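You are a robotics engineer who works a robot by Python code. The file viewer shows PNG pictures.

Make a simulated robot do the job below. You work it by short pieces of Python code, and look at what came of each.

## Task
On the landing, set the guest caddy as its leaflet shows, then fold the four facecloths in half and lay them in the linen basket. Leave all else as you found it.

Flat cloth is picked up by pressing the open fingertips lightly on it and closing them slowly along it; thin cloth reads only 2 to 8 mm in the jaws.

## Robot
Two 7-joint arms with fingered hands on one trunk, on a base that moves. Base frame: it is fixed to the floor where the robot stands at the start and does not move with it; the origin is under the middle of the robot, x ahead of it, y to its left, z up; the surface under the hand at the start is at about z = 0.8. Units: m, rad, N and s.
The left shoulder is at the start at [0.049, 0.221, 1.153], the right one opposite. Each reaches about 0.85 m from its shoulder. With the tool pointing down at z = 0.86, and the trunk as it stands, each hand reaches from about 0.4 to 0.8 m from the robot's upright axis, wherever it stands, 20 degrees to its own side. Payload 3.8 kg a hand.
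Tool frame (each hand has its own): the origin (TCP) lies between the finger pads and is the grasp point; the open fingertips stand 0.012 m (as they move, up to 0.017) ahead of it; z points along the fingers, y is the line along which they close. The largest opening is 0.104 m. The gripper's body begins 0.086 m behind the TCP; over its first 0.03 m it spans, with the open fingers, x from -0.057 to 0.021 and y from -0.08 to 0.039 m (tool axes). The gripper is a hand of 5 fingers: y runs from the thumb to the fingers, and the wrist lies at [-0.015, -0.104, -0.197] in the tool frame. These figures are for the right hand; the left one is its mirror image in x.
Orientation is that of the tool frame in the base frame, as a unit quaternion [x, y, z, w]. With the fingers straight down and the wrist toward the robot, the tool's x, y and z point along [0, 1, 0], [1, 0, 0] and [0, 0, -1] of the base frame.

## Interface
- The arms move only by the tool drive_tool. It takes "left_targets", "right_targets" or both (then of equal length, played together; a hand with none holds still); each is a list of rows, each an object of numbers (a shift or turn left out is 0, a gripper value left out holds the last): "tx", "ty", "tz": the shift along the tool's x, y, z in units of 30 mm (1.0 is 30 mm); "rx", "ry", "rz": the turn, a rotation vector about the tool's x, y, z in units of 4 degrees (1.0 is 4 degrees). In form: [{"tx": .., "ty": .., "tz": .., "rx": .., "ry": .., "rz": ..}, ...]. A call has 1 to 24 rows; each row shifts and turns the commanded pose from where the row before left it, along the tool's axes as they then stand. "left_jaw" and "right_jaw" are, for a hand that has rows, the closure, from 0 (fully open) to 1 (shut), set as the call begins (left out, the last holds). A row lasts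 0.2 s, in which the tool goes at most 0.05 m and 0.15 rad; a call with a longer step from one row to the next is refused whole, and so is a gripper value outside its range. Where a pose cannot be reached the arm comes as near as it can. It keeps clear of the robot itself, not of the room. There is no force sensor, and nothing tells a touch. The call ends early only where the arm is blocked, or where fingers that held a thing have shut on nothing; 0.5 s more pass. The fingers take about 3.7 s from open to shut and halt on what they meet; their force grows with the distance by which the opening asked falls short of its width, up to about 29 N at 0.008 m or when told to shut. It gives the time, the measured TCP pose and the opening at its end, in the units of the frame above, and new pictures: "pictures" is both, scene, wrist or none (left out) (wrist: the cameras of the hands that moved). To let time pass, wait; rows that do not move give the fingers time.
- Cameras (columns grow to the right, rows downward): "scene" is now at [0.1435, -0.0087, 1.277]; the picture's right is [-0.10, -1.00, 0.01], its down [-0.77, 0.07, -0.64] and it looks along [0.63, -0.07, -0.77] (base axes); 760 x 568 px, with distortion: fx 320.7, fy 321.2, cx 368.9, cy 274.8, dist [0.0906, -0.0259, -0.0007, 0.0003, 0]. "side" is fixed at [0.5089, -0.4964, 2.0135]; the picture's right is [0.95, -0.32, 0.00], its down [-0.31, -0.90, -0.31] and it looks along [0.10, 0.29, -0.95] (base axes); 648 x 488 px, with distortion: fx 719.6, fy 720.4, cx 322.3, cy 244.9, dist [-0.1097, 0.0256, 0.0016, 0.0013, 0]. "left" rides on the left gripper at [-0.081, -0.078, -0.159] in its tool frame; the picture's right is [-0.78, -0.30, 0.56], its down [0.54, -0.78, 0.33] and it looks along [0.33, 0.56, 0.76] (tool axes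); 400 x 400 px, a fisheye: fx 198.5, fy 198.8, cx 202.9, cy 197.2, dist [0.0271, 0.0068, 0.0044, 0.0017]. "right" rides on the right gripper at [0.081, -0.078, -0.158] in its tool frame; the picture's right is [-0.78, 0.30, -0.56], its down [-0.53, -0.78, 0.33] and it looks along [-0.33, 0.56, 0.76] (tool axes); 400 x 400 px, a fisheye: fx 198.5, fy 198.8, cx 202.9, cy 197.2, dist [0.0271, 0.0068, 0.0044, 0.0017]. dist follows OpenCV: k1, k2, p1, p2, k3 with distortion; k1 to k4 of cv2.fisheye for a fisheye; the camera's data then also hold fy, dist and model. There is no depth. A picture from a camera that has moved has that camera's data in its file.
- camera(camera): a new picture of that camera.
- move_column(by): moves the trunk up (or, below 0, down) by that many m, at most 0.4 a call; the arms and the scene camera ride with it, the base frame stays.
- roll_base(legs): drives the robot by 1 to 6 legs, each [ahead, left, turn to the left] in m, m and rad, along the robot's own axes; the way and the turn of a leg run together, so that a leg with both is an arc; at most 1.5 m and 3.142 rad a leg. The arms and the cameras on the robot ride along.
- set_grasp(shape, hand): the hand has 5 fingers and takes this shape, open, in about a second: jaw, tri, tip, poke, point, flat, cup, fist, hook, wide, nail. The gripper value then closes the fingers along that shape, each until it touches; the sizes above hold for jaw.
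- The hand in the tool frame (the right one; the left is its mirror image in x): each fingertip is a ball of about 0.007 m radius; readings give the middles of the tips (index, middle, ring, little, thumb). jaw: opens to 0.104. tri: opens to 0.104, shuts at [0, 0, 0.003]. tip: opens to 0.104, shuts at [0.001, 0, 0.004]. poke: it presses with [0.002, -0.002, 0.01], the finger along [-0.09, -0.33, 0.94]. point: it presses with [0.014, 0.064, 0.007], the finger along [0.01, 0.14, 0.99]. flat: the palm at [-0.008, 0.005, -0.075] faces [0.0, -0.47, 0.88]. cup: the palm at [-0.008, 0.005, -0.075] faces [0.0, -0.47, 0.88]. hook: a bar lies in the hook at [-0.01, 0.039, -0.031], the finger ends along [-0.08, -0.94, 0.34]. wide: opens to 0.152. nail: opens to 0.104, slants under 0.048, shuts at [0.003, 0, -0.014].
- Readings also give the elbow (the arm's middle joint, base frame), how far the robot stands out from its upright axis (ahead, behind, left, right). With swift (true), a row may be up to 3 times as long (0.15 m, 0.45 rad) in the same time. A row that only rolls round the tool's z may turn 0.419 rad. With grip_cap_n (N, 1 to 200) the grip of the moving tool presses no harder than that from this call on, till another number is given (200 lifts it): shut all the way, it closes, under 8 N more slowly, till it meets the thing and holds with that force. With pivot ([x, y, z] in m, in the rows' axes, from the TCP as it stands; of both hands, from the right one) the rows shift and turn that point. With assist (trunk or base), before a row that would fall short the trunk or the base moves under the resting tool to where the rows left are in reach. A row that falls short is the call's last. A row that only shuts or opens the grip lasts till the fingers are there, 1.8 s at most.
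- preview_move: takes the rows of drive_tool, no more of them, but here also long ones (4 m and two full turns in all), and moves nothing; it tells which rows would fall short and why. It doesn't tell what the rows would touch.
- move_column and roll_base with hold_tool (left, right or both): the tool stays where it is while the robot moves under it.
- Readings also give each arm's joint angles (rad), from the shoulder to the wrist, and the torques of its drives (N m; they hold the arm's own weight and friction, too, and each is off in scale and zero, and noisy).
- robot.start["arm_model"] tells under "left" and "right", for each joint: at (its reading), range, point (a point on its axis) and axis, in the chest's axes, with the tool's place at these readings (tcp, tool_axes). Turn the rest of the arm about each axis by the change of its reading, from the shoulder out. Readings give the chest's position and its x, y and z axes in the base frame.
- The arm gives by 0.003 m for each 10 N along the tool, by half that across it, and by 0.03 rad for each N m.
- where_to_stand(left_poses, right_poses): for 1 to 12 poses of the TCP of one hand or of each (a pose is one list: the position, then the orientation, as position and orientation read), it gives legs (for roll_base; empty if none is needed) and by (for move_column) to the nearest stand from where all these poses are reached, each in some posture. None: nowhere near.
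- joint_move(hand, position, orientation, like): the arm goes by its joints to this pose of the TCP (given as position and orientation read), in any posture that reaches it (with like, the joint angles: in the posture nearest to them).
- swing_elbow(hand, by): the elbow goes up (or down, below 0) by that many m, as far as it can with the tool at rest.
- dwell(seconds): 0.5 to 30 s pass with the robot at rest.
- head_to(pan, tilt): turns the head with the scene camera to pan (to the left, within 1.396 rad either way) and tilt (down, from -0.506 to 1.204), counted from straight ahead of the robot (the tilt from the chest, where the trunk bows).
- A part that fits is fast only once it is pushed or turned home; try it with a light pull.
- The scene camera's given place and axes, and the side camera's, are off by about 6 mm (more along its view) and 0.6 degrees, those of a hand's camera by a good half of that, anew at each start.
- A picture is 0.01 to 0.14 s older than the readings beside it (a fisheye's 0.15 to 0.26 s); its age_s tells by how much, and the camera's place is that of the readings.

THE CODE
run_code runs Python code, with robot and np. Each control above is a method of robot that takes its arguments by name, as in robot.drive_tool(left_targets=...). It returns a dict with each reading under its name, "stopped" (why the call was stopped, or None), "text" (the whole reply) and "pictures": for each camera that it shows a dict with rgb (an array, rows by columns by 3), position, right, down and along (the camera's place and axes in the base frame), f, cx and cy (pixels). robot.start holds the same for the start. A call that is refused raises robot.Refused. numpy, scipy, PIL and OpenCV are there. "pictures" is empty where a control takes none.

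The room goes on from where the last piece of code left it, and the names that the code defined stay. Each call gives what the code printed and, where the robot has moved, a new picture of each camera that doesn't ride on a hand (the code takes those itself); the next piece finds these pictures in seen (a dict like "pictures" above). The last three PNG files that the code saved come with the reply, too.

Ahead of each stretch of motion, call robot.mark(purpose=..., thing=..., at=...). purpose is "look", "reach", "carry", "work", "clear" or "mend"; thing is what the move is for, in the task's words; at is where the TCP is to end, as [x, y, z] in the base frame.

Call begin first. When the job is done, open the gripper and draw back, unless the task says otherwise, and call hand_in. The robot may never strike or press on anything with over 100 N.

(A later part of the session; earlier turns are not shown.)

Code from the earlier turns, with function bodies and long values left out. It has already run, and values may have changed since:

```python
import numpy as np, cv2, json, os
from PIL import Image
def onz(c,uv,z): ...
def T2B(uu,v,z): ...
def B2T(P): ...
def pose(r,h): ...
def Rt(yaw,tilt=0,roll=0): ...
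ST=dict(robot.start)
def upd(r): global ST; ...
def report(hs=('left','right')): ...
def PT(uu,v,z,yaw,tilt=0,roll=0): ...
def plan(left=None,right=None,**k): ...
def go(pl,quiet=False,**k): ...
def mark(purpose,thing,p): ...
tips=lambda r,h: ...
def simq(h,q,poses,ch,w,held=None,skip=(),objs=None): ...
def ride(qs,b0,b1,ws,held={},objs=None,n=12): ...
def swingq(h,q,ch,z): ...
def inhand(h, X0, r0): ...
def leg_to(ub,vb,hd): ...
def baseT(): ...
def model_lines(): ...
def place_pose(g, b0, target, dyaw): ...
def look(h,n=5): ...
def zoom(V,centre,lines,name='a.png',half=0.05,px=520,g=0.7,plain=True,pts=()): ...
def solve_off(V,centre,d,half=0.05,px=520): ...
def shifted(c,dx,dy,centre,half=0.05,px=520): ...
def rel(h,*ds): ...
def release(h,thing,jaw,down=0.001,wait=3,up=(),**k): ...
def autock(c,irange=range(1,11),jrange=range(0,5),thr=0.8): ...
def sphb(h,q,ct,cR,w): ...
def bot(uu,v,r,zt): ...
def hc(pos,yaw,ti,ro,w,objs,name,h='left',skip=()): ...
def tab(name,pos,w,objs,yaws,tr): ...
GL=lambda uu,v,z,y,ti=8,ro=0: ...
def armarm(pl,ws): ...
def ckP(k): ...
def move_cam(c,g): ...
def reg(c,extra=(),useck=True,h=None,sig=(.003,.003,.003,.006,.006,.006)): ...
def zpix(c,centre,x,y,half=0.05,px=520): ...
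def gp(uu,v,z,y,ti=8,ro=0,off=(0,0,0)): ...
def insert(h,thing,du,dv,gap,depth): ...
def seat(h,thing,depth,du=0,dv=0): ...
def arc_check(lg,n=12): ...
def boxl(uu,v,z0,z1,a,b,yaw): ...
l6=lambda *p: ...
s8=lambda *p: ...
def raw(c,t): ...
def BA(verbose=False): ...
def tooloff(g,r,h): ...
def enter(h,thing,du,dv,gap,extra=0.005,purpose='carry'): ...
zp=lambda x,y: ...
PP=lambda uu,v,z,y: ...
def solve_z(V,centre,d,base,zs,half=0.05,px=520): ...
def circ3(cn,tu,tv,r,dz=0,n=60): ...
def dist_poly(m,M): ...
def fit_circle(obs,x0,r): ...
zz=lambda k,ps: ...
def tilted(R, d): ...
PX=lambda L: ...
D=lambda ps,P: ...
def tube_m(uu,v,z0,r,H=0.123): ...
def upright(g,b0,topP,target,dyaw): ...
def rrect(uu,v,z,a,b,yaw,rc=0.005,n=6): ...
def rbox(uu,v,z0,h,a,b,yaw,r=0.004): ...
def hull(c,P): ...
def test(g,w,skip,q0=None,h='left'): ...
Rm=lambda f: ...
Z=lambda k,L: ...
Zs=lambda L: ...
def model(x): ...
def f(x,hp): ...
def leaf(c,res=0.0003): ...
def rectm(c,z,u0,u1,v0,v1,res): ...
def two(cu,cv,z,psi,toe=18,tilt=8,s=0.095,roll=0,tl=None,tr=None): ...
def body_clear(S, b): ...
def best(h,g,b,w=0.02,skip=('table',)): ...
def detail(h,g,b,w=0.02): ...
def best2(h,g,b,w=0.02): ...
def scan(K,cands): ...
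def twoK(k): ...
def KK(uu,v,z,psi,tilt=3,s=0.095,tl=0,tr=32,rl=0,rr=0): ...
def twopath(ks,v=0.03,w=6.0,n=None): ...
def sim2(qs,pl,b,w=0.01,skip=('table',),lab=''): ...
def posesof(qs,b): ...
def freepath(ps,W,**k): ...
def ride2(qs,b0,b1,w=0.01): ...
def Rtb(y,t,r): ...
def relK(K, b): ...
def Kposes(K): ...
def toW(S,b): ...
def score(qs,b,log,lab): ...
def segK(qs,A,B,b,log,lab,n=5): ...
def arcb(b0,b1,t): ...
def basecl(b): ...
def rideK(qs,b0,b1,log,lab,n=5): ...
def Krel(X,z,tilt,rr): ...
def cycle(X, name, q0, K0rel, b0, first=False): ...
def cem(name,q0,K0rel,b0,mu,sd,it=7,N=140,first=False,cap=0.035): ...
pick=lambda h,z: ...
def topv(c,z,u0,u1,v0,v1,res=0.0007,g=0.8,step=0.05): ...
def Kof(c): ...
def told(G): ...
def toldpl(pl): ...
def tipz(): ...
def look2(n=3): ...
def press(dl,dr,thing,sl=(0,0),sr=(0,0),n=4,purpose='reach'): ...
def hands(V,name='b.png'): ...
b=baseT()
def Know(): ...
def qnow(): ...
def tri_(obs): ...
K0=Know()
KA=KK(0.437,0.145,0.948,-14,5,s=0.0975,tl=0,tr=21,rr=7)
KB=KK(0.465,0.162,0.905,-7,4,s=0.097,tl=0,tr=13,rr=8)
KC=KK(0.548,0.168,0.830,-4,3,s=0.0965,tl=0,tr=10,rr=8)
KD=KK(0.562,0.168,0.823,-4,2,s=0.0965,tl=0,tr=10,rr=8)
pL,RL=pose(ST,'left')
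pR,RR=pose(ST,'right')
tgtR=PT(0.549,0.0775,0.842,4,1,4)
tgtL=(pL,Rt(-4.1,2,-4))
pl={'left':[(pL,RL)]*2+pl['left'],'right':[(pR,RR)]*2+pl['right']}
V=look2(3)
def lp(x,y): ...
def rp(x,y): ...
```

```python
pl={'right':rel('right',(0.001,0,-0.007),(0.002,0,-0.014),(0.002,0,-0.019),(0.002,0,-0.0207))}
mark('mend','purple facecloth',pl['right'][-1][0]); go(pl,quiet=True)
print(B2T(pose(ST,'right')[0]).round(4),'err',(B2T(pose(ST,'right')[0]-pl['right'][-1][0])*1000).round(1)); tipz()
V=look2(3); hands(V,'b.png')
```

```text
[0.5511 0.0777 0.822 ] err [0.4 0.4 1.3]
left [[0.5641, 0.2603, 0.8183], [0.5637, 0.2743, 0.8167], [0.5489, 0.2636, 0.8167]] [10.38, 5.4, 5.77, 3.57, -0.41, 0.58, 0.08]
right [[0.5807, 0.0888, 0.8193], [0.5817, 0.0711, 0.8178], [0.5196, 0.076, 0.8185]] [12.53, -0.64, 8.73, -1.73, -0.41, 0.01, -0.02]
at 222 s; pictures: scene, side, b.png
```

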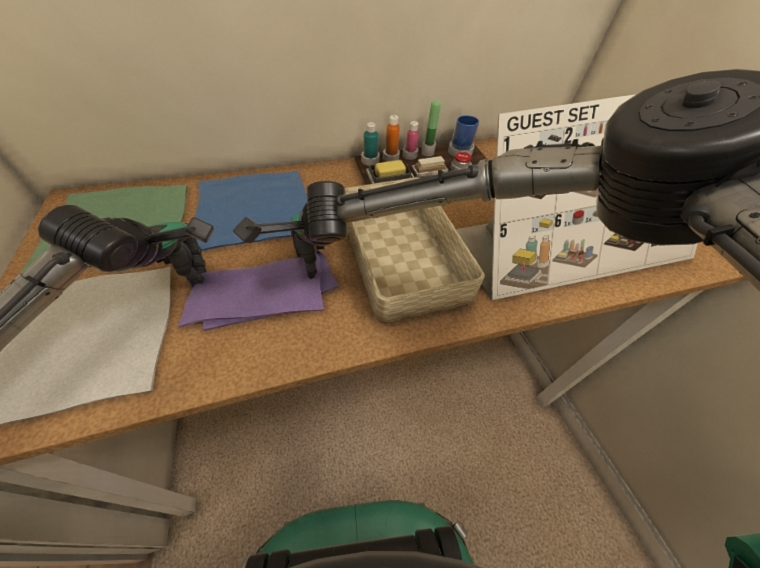

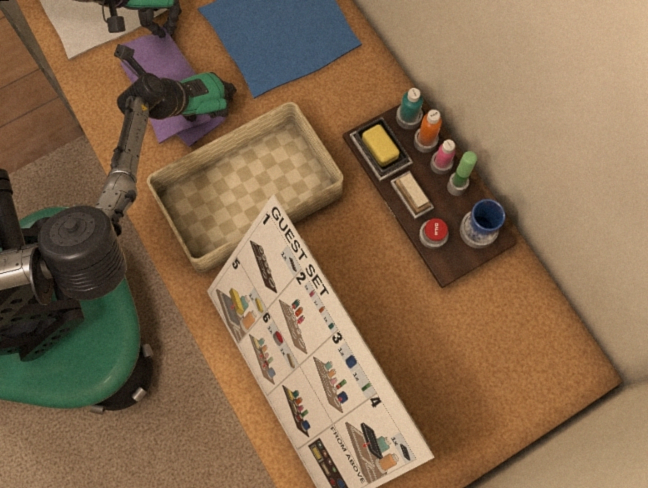

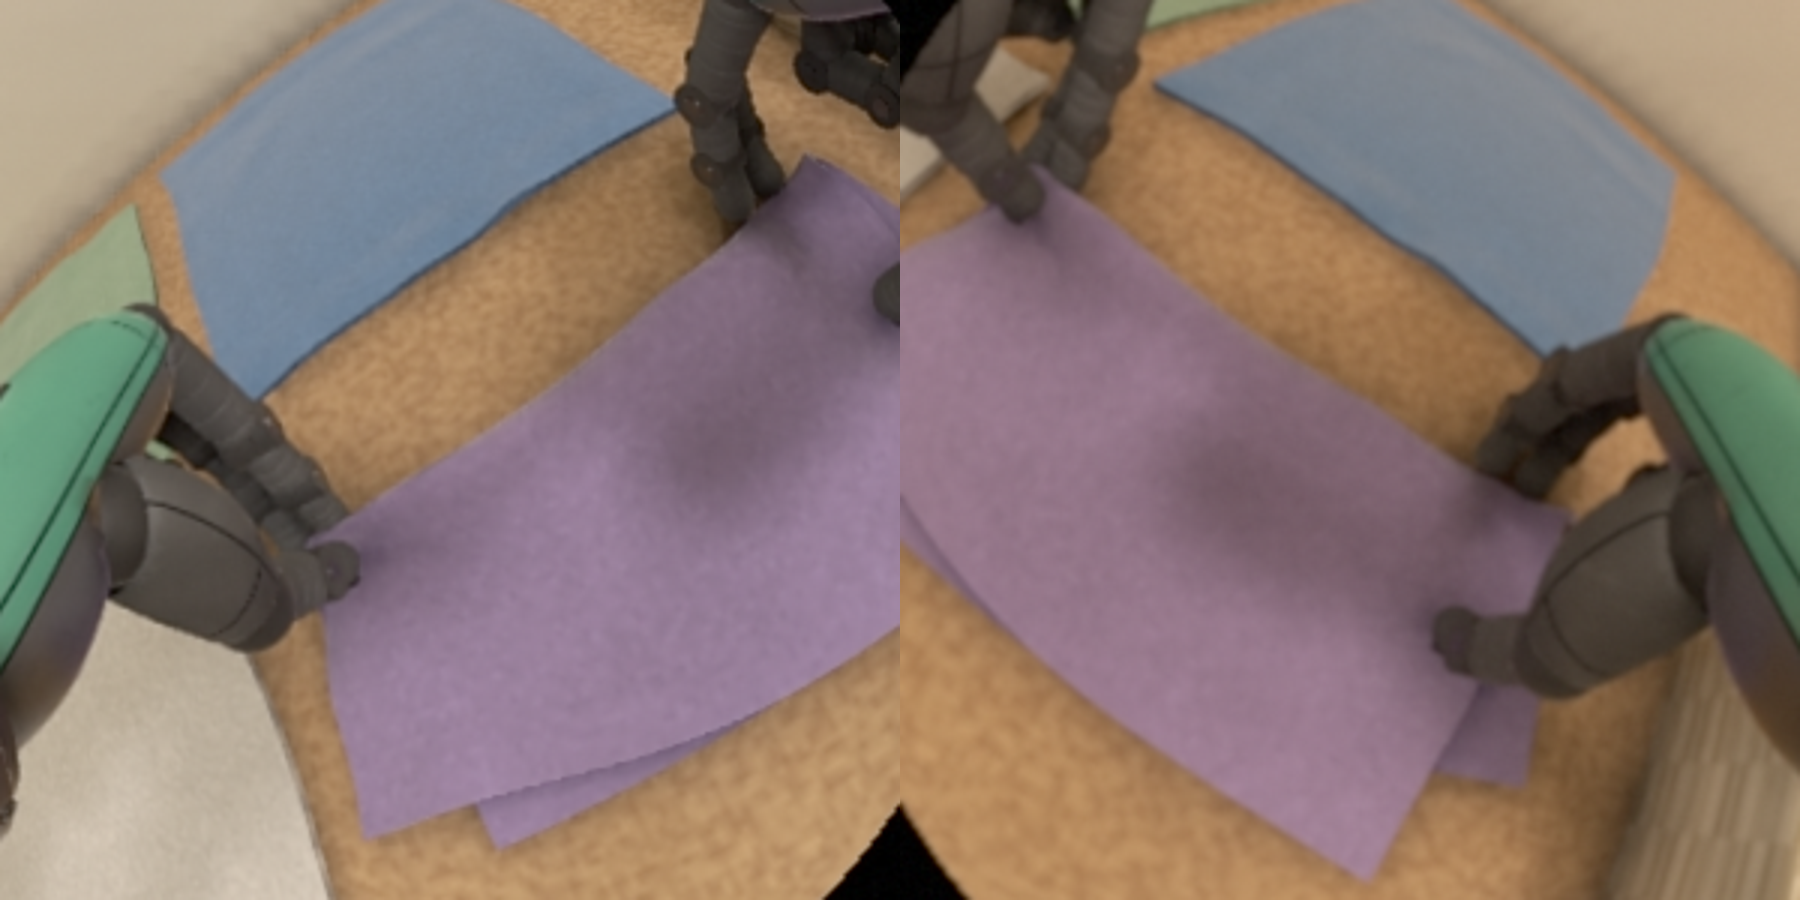

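```python
def corners(V,name='a.png'):
    Image.fromarray(np.hstack([topv(V['side'],0.81,0.36,0.66,0.0,0.34,res=0.0005),topv(V['scene'],0.81,0.36,0.66,0.0,0.34,res=0.0005)])).save(name)
pl={'right':rel('right',(0.004,0,0.0002),(0.008,0,0.0003),(0.011,0,0.0003))}
mark('mend','purple facecloth',pl['right'][-1][0]); go(pl,right_jaw=0.70); tipz()
V=look2(3); hands(V,'b.png'); corners(V)
```

```text
right uvz [0.5621 0.0774 0.8212] yaw,tilt,roll [4.1 1.  3.8] w 0.0271 q [1.714, 0.232, -1.984, 1.431, 0.941, -0.824, 1.368] elbow [ 0.273 -0.2    1.143]
stopped None t 222.9 base [-0.048, 0.1042, 0.057] chest [-0.0345, 0.1067, 1.1579] [0.9892, 0.0569, -0.1347]
left [[0.5644, 0.2602, 0.818], [0.564, 0.2742, 0.8164], [0.5492, 0.2635, 0.8164]] [10.58, 5.69, 5.94, 3.79, -0.35, 0.54, 0.12]
right [[0.5745, 0.0862, 0.8204], [0.5771, 0.0691, 0.82], [0.5537, 0.0774, 0.8227]] [13.64, -0.71, 9.83, -1.61, -0.59, -0.03, 0.07]
at 223 s; pictures: scene, side, b.png, a.png
```

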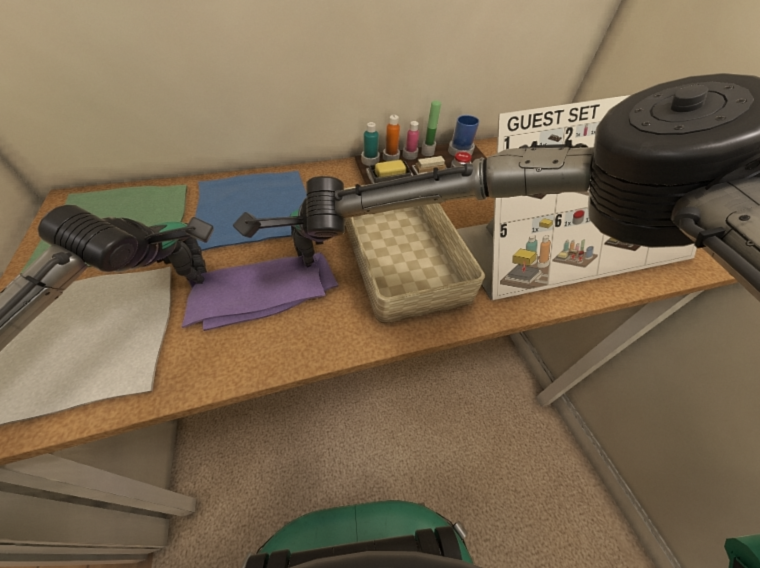

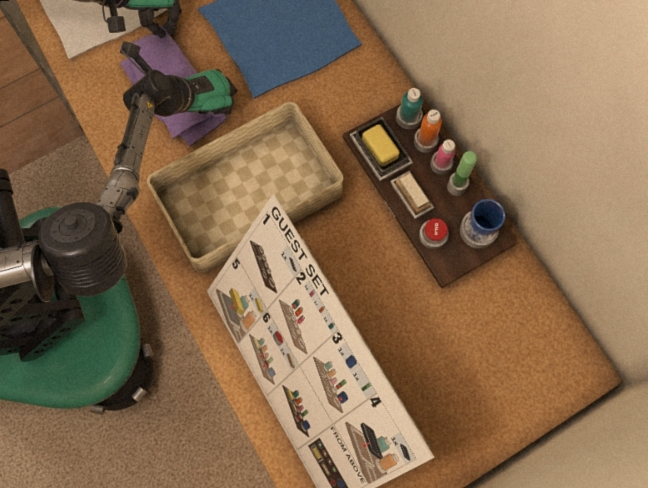

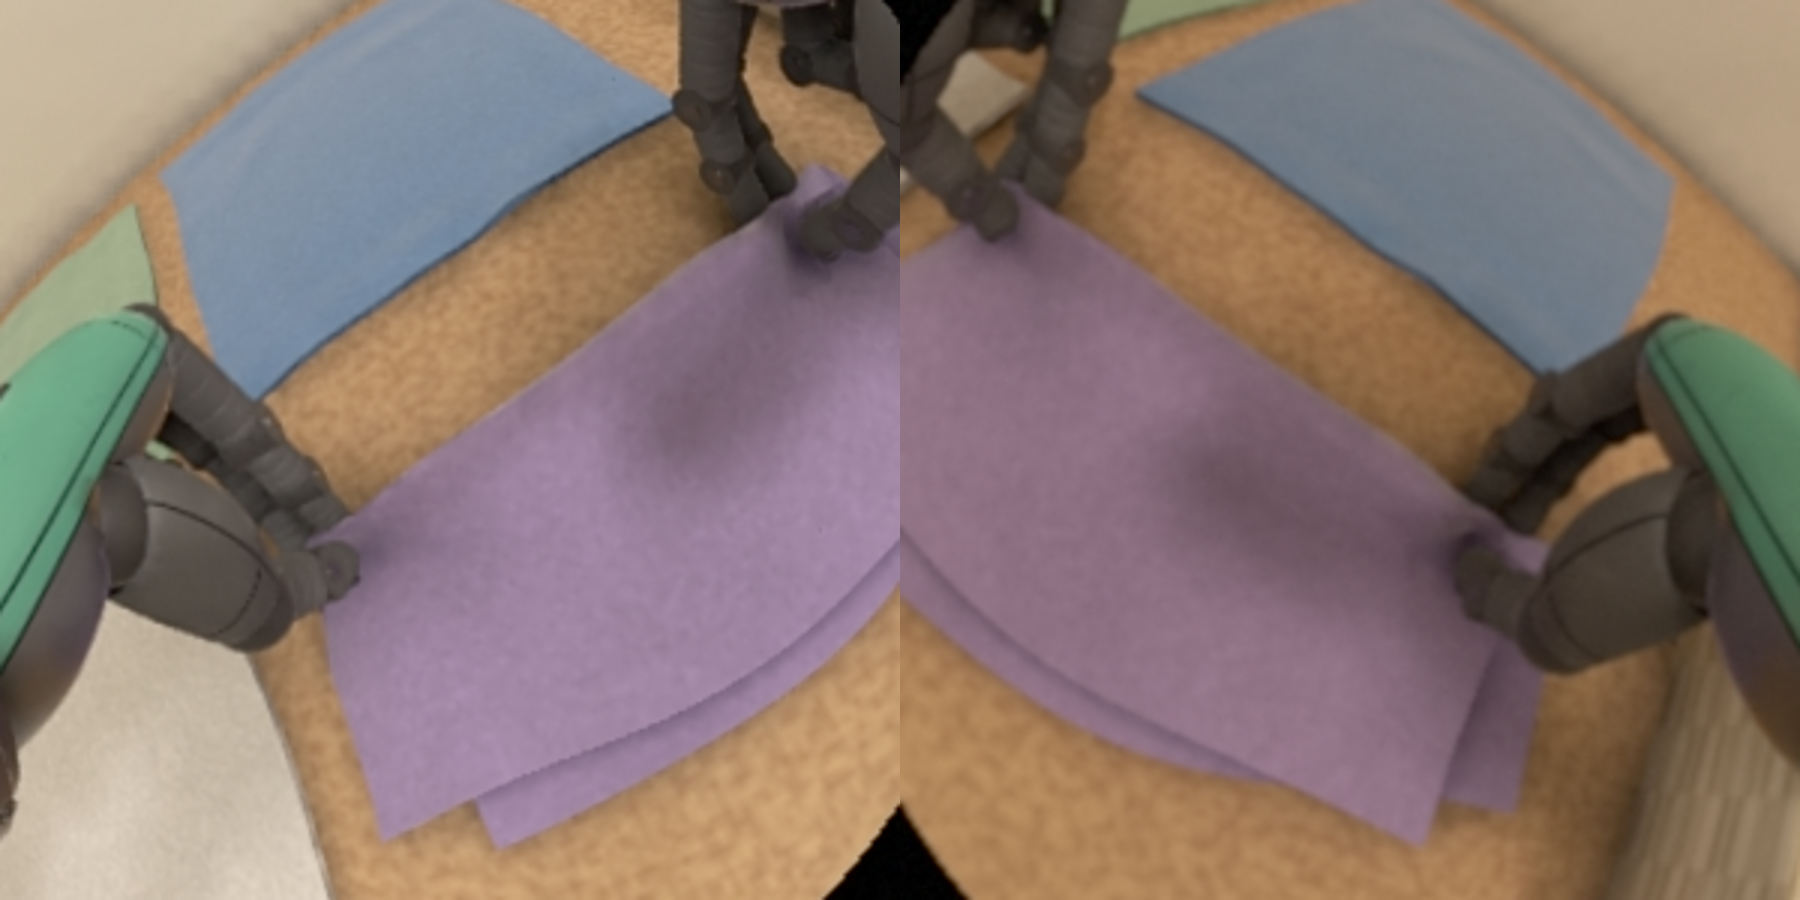

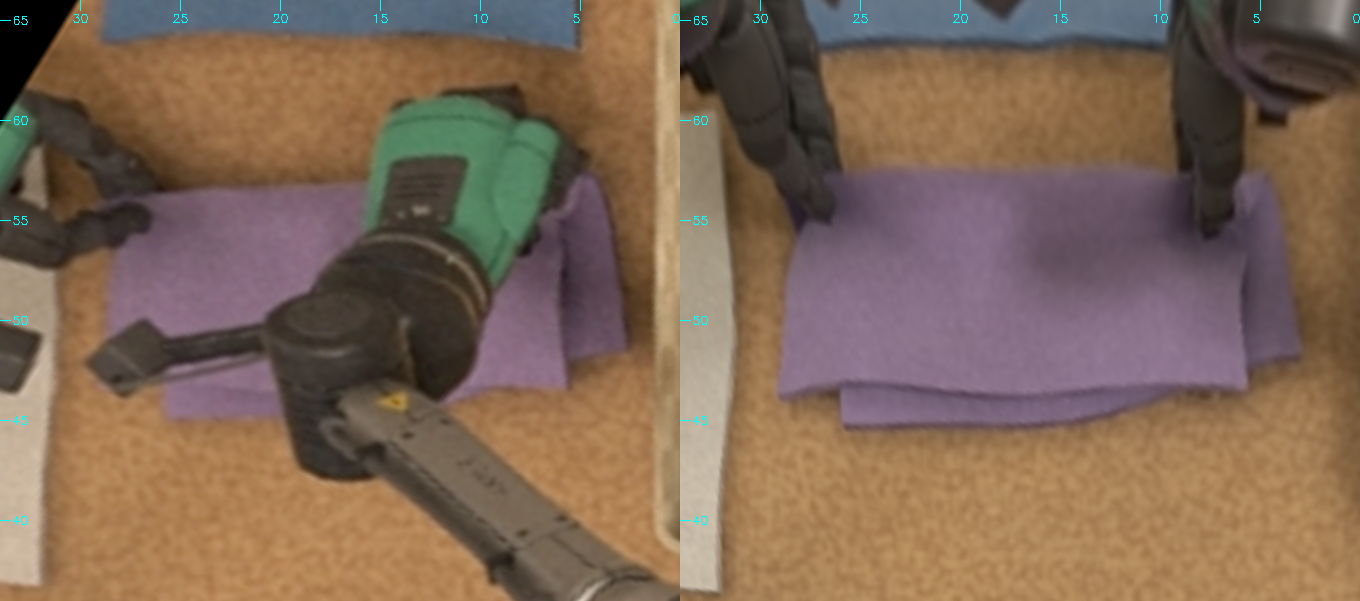

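```python
pl={'right':rel('right',(0.001,0,0.002),(0.003,0,0.007),(0.004,0,0.012),(0.004,0,0.015),(0.003,0,0.016),(0.0015,0,0.016))}
mark('mend','purple facecloth',pl['right'][-1][0]); go(pl,right_jaw=0.56); tipz()
V=look2(3); hands(V,'b.png'); corners(V)
```

```text
right uvz [0.564  0.0771 0.8377] yaw,tilt,roll [4.  1.2 3.8] w 0.0462 q [1.737, 0.244, -1.963, 1.447, 0.969, -0.845, 1.347] elbow [ 0.272 -0.203  1.15 ]
stopped None t 225.0 base [-0.0481, 0.1042, 0.057] chest [-0.0345, 0.1067, 1.1579] [0.9893, 0.0569, -0.1347]
left [[0.5644, 0.2602, 0.8181], [0.564, 0.2742, 0.8165], [0.5492, 0.2635, 0.8165]] [10.55, 5.93, 5.65, 4.32, -0.41, 0.6, 0.05]
right [[0.5931, 0.0887, 0.8352], [0.5944, 0.0708, 0.8329], [0.5335, 0.0763, 0.8339]] [13.99, -0.27, 10.32, -1.39, -0.49, 0.17, 0.03]
at 225 s; pictures: scene, side, b.png, a.png
```

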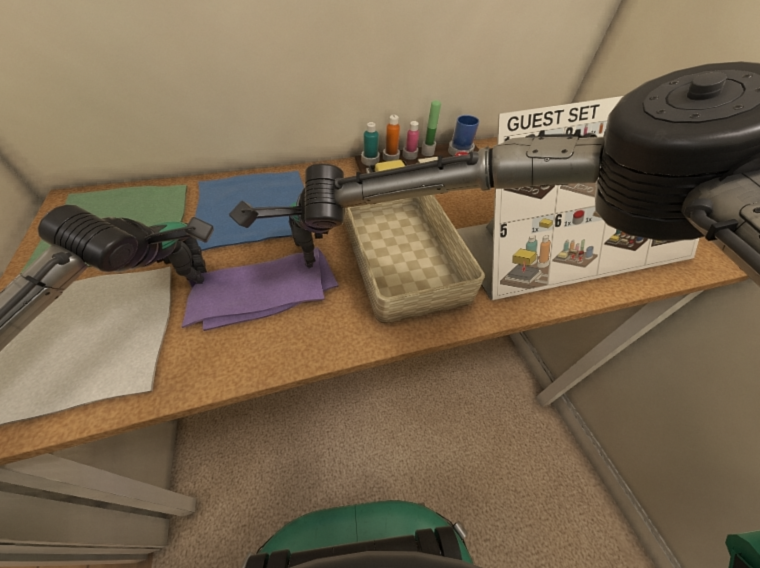

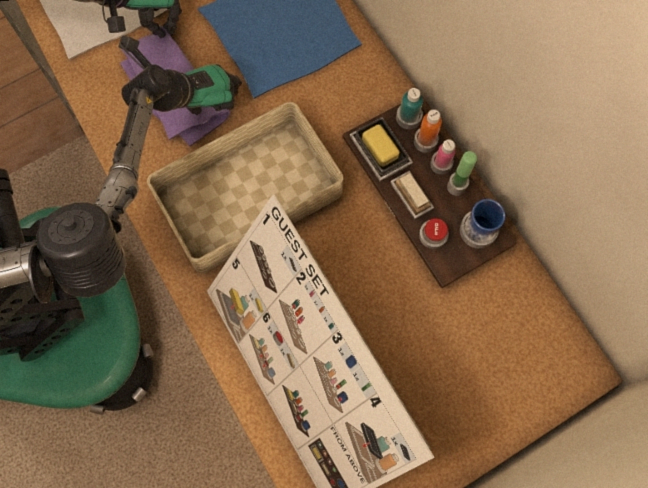

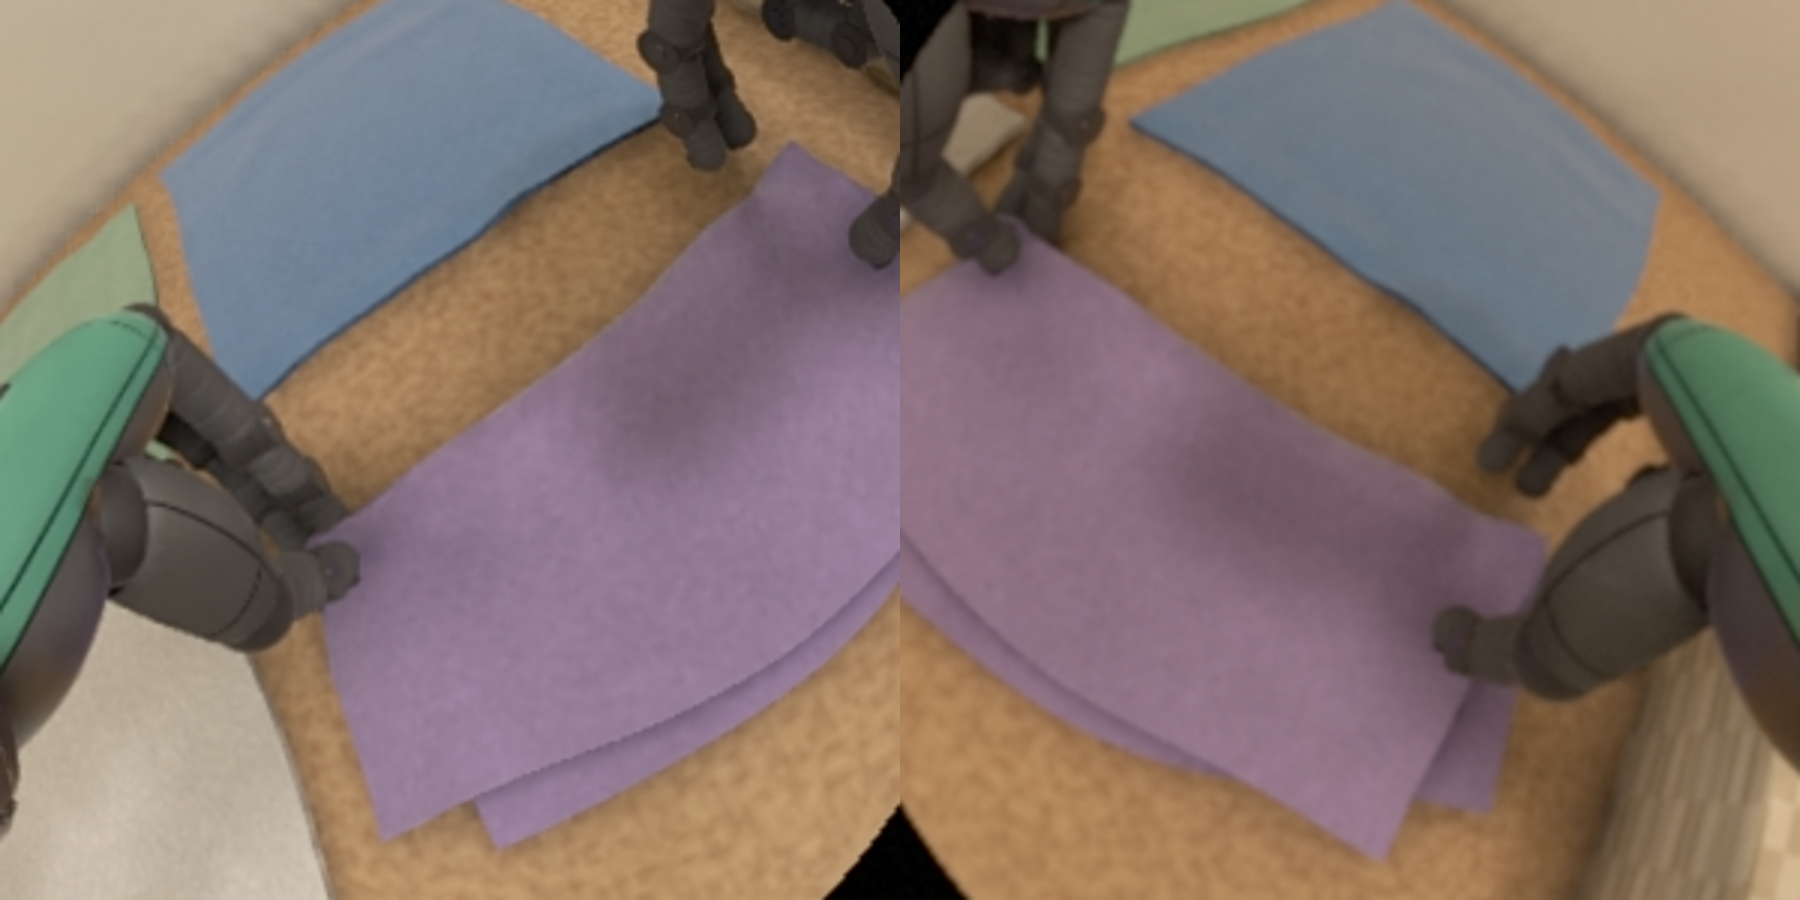

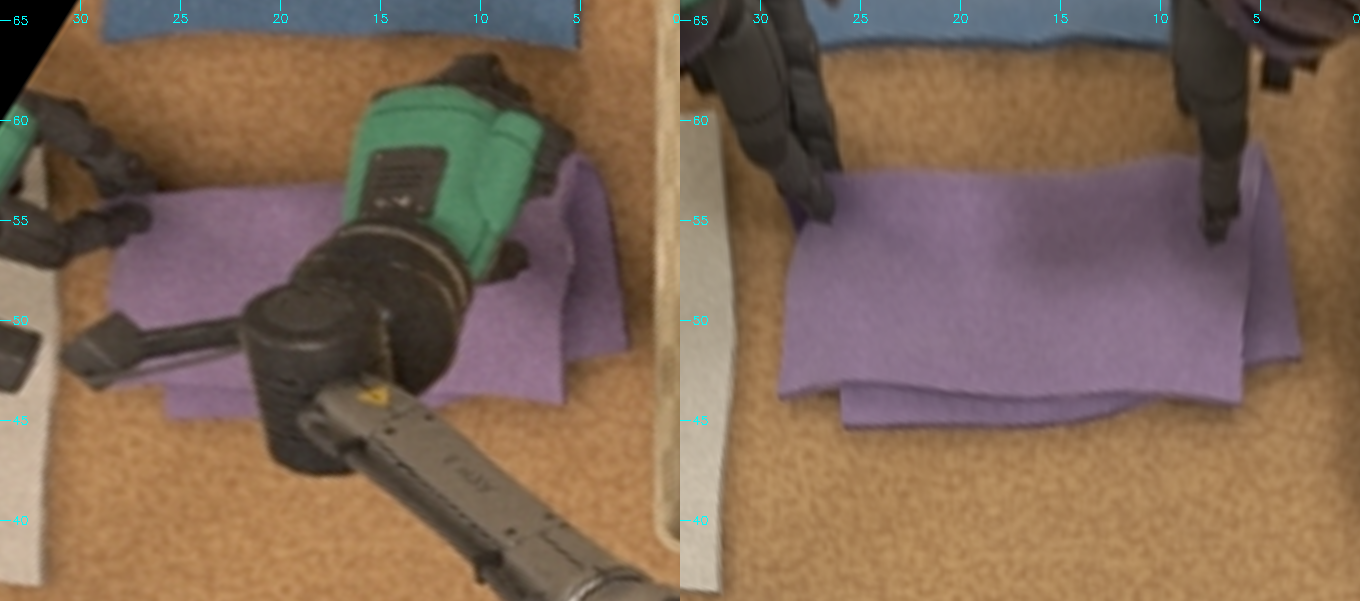

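```python
pl={'right':rel('right',(0,0,-0.007),(0,0,-0.013),(0,0,-0.0166),(0.002,0,-0.0168),(0.007,0,-0.0168),(0.013,0,-0.0168),(0.018,0,-0.0168))}
mark('mend','purple facecloth',pl['right'][-1][0]); go(pl,quiet=True); tipz()
pl={'right':rel('right',(0.003,0,0),(0.0055,0,0),(0.0075,0,0),(0.0075,0,0))}
go(pl,right_jaw=1.0); tipz()
V=look2(3); hands(V,'b.png'); corners(V); print(ST['right_fingertips'])
```

```text
left [[0.5638, 0.2602, 0.8185], [0.5634, 0.2742, 0.8169], [0.5486, 0.2636, 0.8169]] [10.35, 5.88, 5.96, 4.05, -0.31, 0.55, 0.1]
right [[0.6088, 0.0898, 0.8191], [0.6101, 0.0719, 0.8167], [0.5446, 0.0764, 0.8183]] [13.79, 0.47, 8.32, -2.9, -0.85, 0.14, 0.04]
right uvz [0.588  0.0787 0.8211] yaw,tilt,roll [4.  0.9 3.8] w 0.0327 q [1.689, 0.175, -1.969, 1.283, 1.021, -0.785, 1.26] elbow [ 0.277 -0.184  1.137]
stopped None t 228.3 base [-0.0481, 0.1042, 0.057] chest [-0.0353, 0.1067, 1.158] [0.9894, 0.0569, -0.1339]
left [[0.564, 0.2603, 0.8184], [0.5636, 0.2743, 0.8168], [0.5488, 0.2636, 0.8168]] [10.69, 5.78, 5.92, 3.92, -0.39, 0.64, 0.09]
right [[0.5997, 0.0891, 0.8183], [0.6009, 0.0713, 0.8167], [0.5479, 0.0763, 0.8178]] [13.4, -0.22, 8.29, -2.66, -0.75, 0.2, 0.07]
[[0.0093, 0.0123, 0.0036], [-0.0086, 0.0123, 0.004], [-0.0241, -0.0069, -0.0549], [-0.0371, -0.0073, -0.0622], [0.0002, -0.0403, 0.0027]]
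at 229 s; pictures: scene, side, b.png, a.png
```

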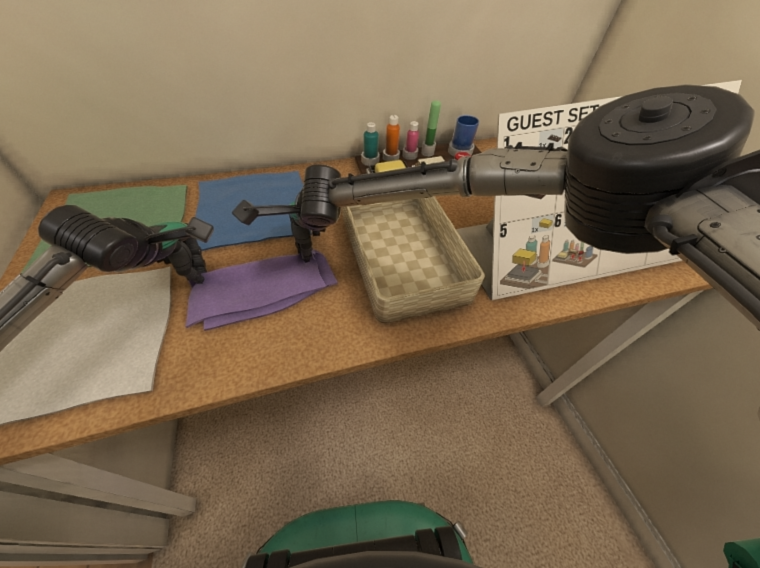

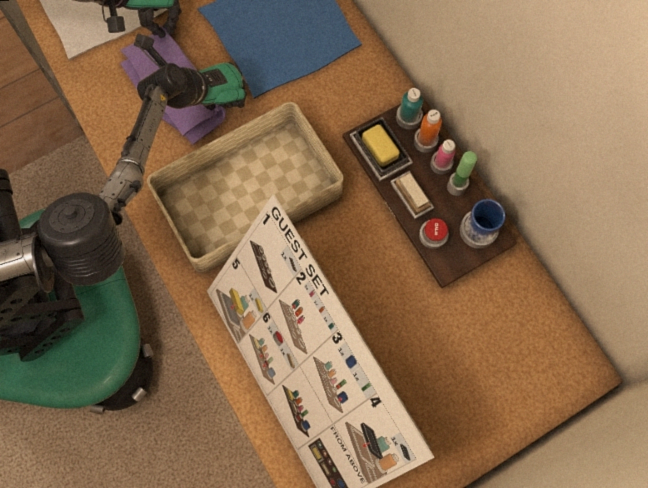

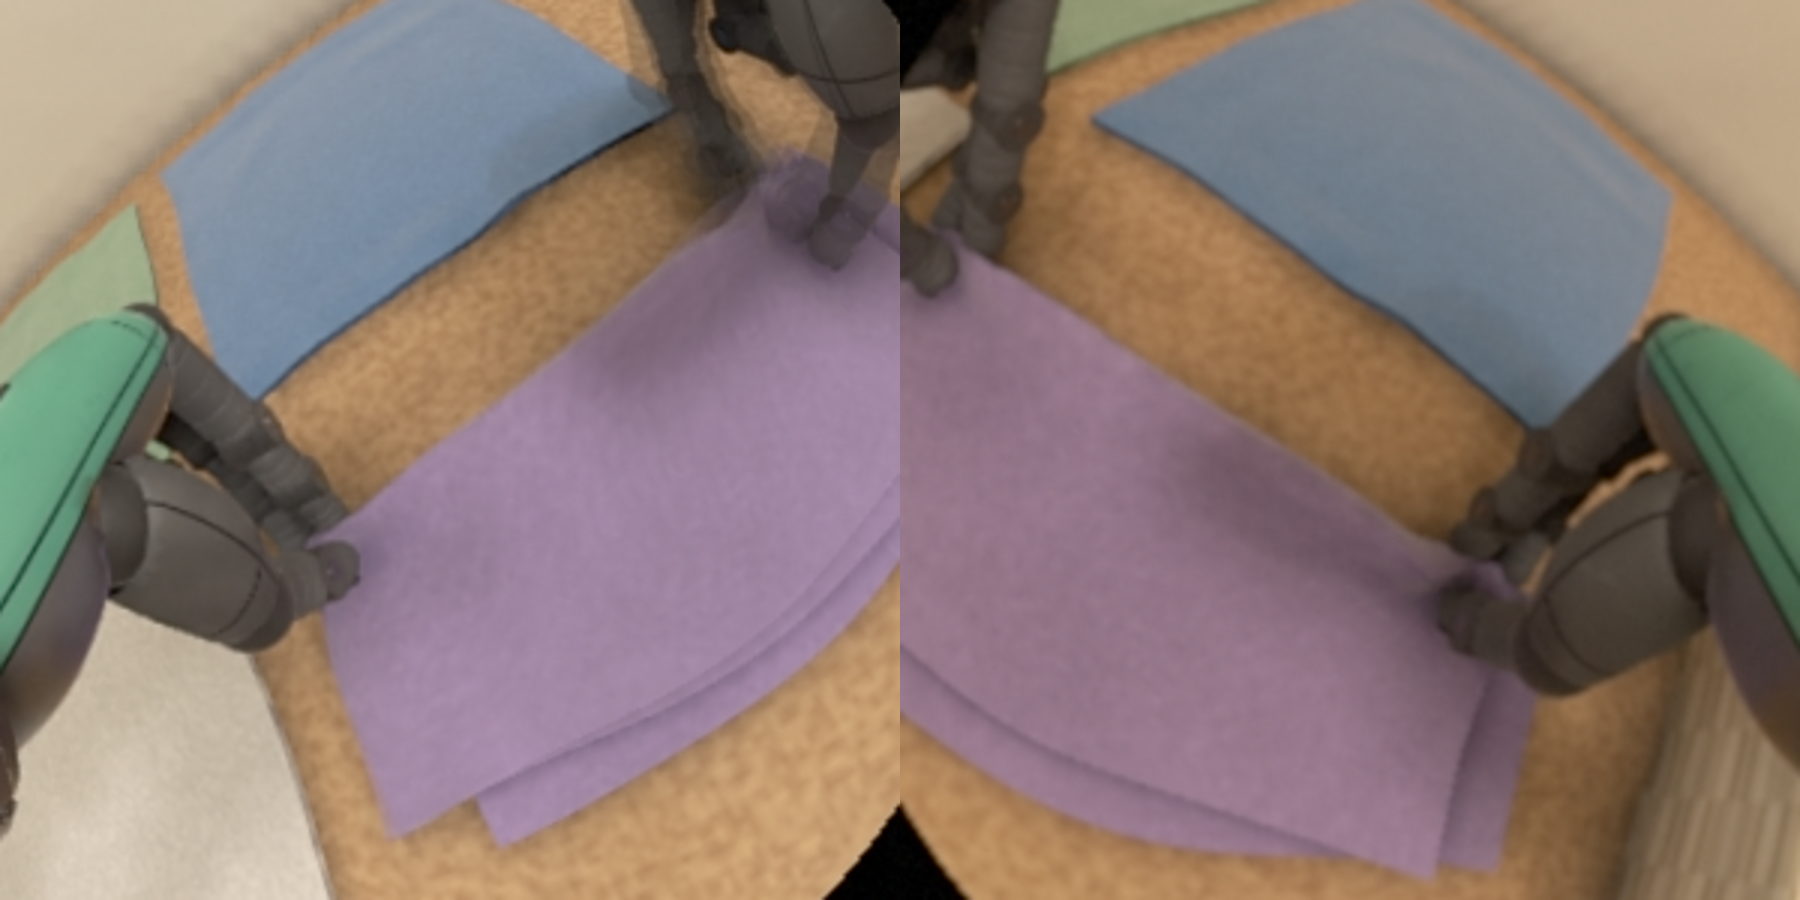

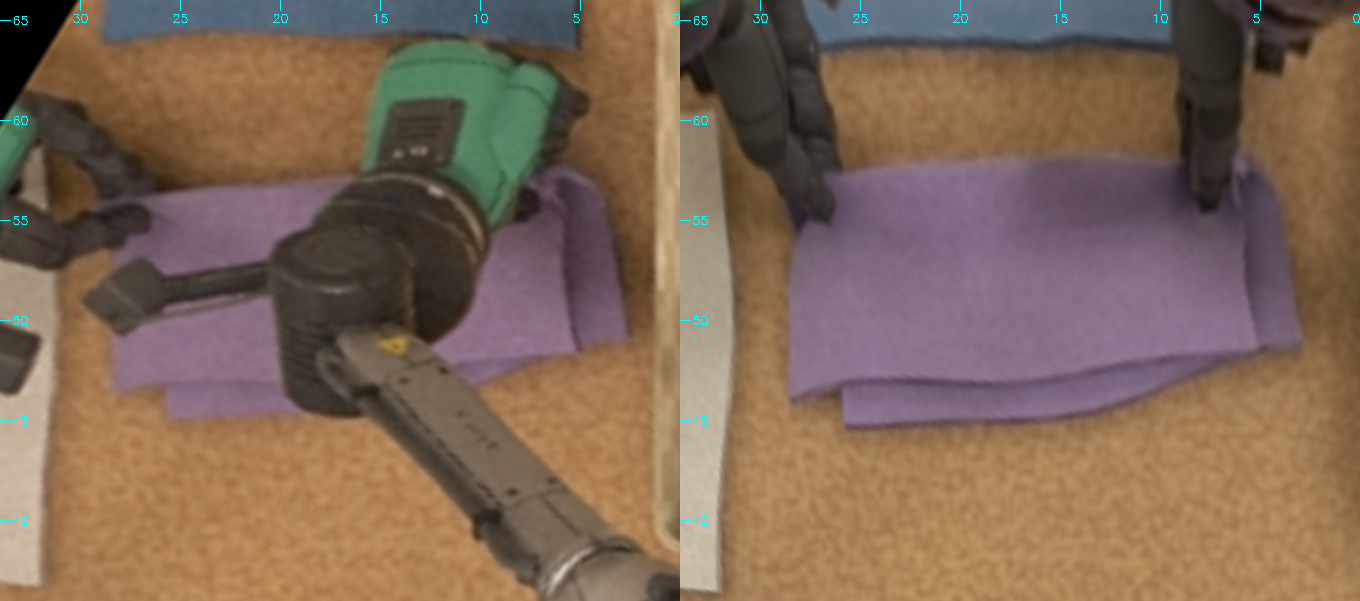

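```python
r=upd(robot.camera(camera='right')); report(); tipz(); print(ST['right_fingertips'])
V=look2(3); hands(V,'b.png'); corners(V,'c.png')
zoom({k:V[k] for k in ('left','right','scene')},T2B(0.578,0.074,0.815),[],name='a.png',half=0.04,px=560,g=0.55,plain=False)
```

```text
left uvz [0.5657 0.2647 0.8208] yaw,tilt,roll [-4.2  2.3 -4.1] w 0.001 q [0.52, 0.794, -0.499, 1.868, 0.51, -1.197, 0.721] elbow [0.199 0.502 0.964]
right uvz [0.588  0.0787 0.8211] yaw,tilt,roll [4.  0.9 3.8] w 0.0327 q [1.689, 0.175, -1.969, 1.283, 1.021, -0.785, 1.26] elbow [ 0.277 -0.184  1.137]
stopped None t 228.3 base [-0.0481, 0.1042, 0.057] chest [-0.0353, 0.1067, 1.158] [0.9894, 0.0569, -0.1339]
left [[0.564, 0.2603, 0.8184], [0.5636, 0.2743, 0.8168], [0.5488, 0.2636, 0.8168]] [10.69, 5.78, 5.92, 3.92, -0.39, 0.64, 0.09]
right [[0.5997, 0.0891, 0.8183], [0.6009, 0.0713, 0.8167], [0.5479, 0.0763, 0.8178]] [13.4, -0.22, 8.29, -2.66, -0.75, 0.2, 0.07]
[[0.0093, 0.0123, 0.0036], [-0.0086, 0.0123, 0.004], [-0.0241, -0.0069, -0.0549], [-0.0371, -0.0073, -0.0622], [0.0002, -0.0403, 0.0027]]
at 229 s; pictures: b.png, c.png, a.png
```

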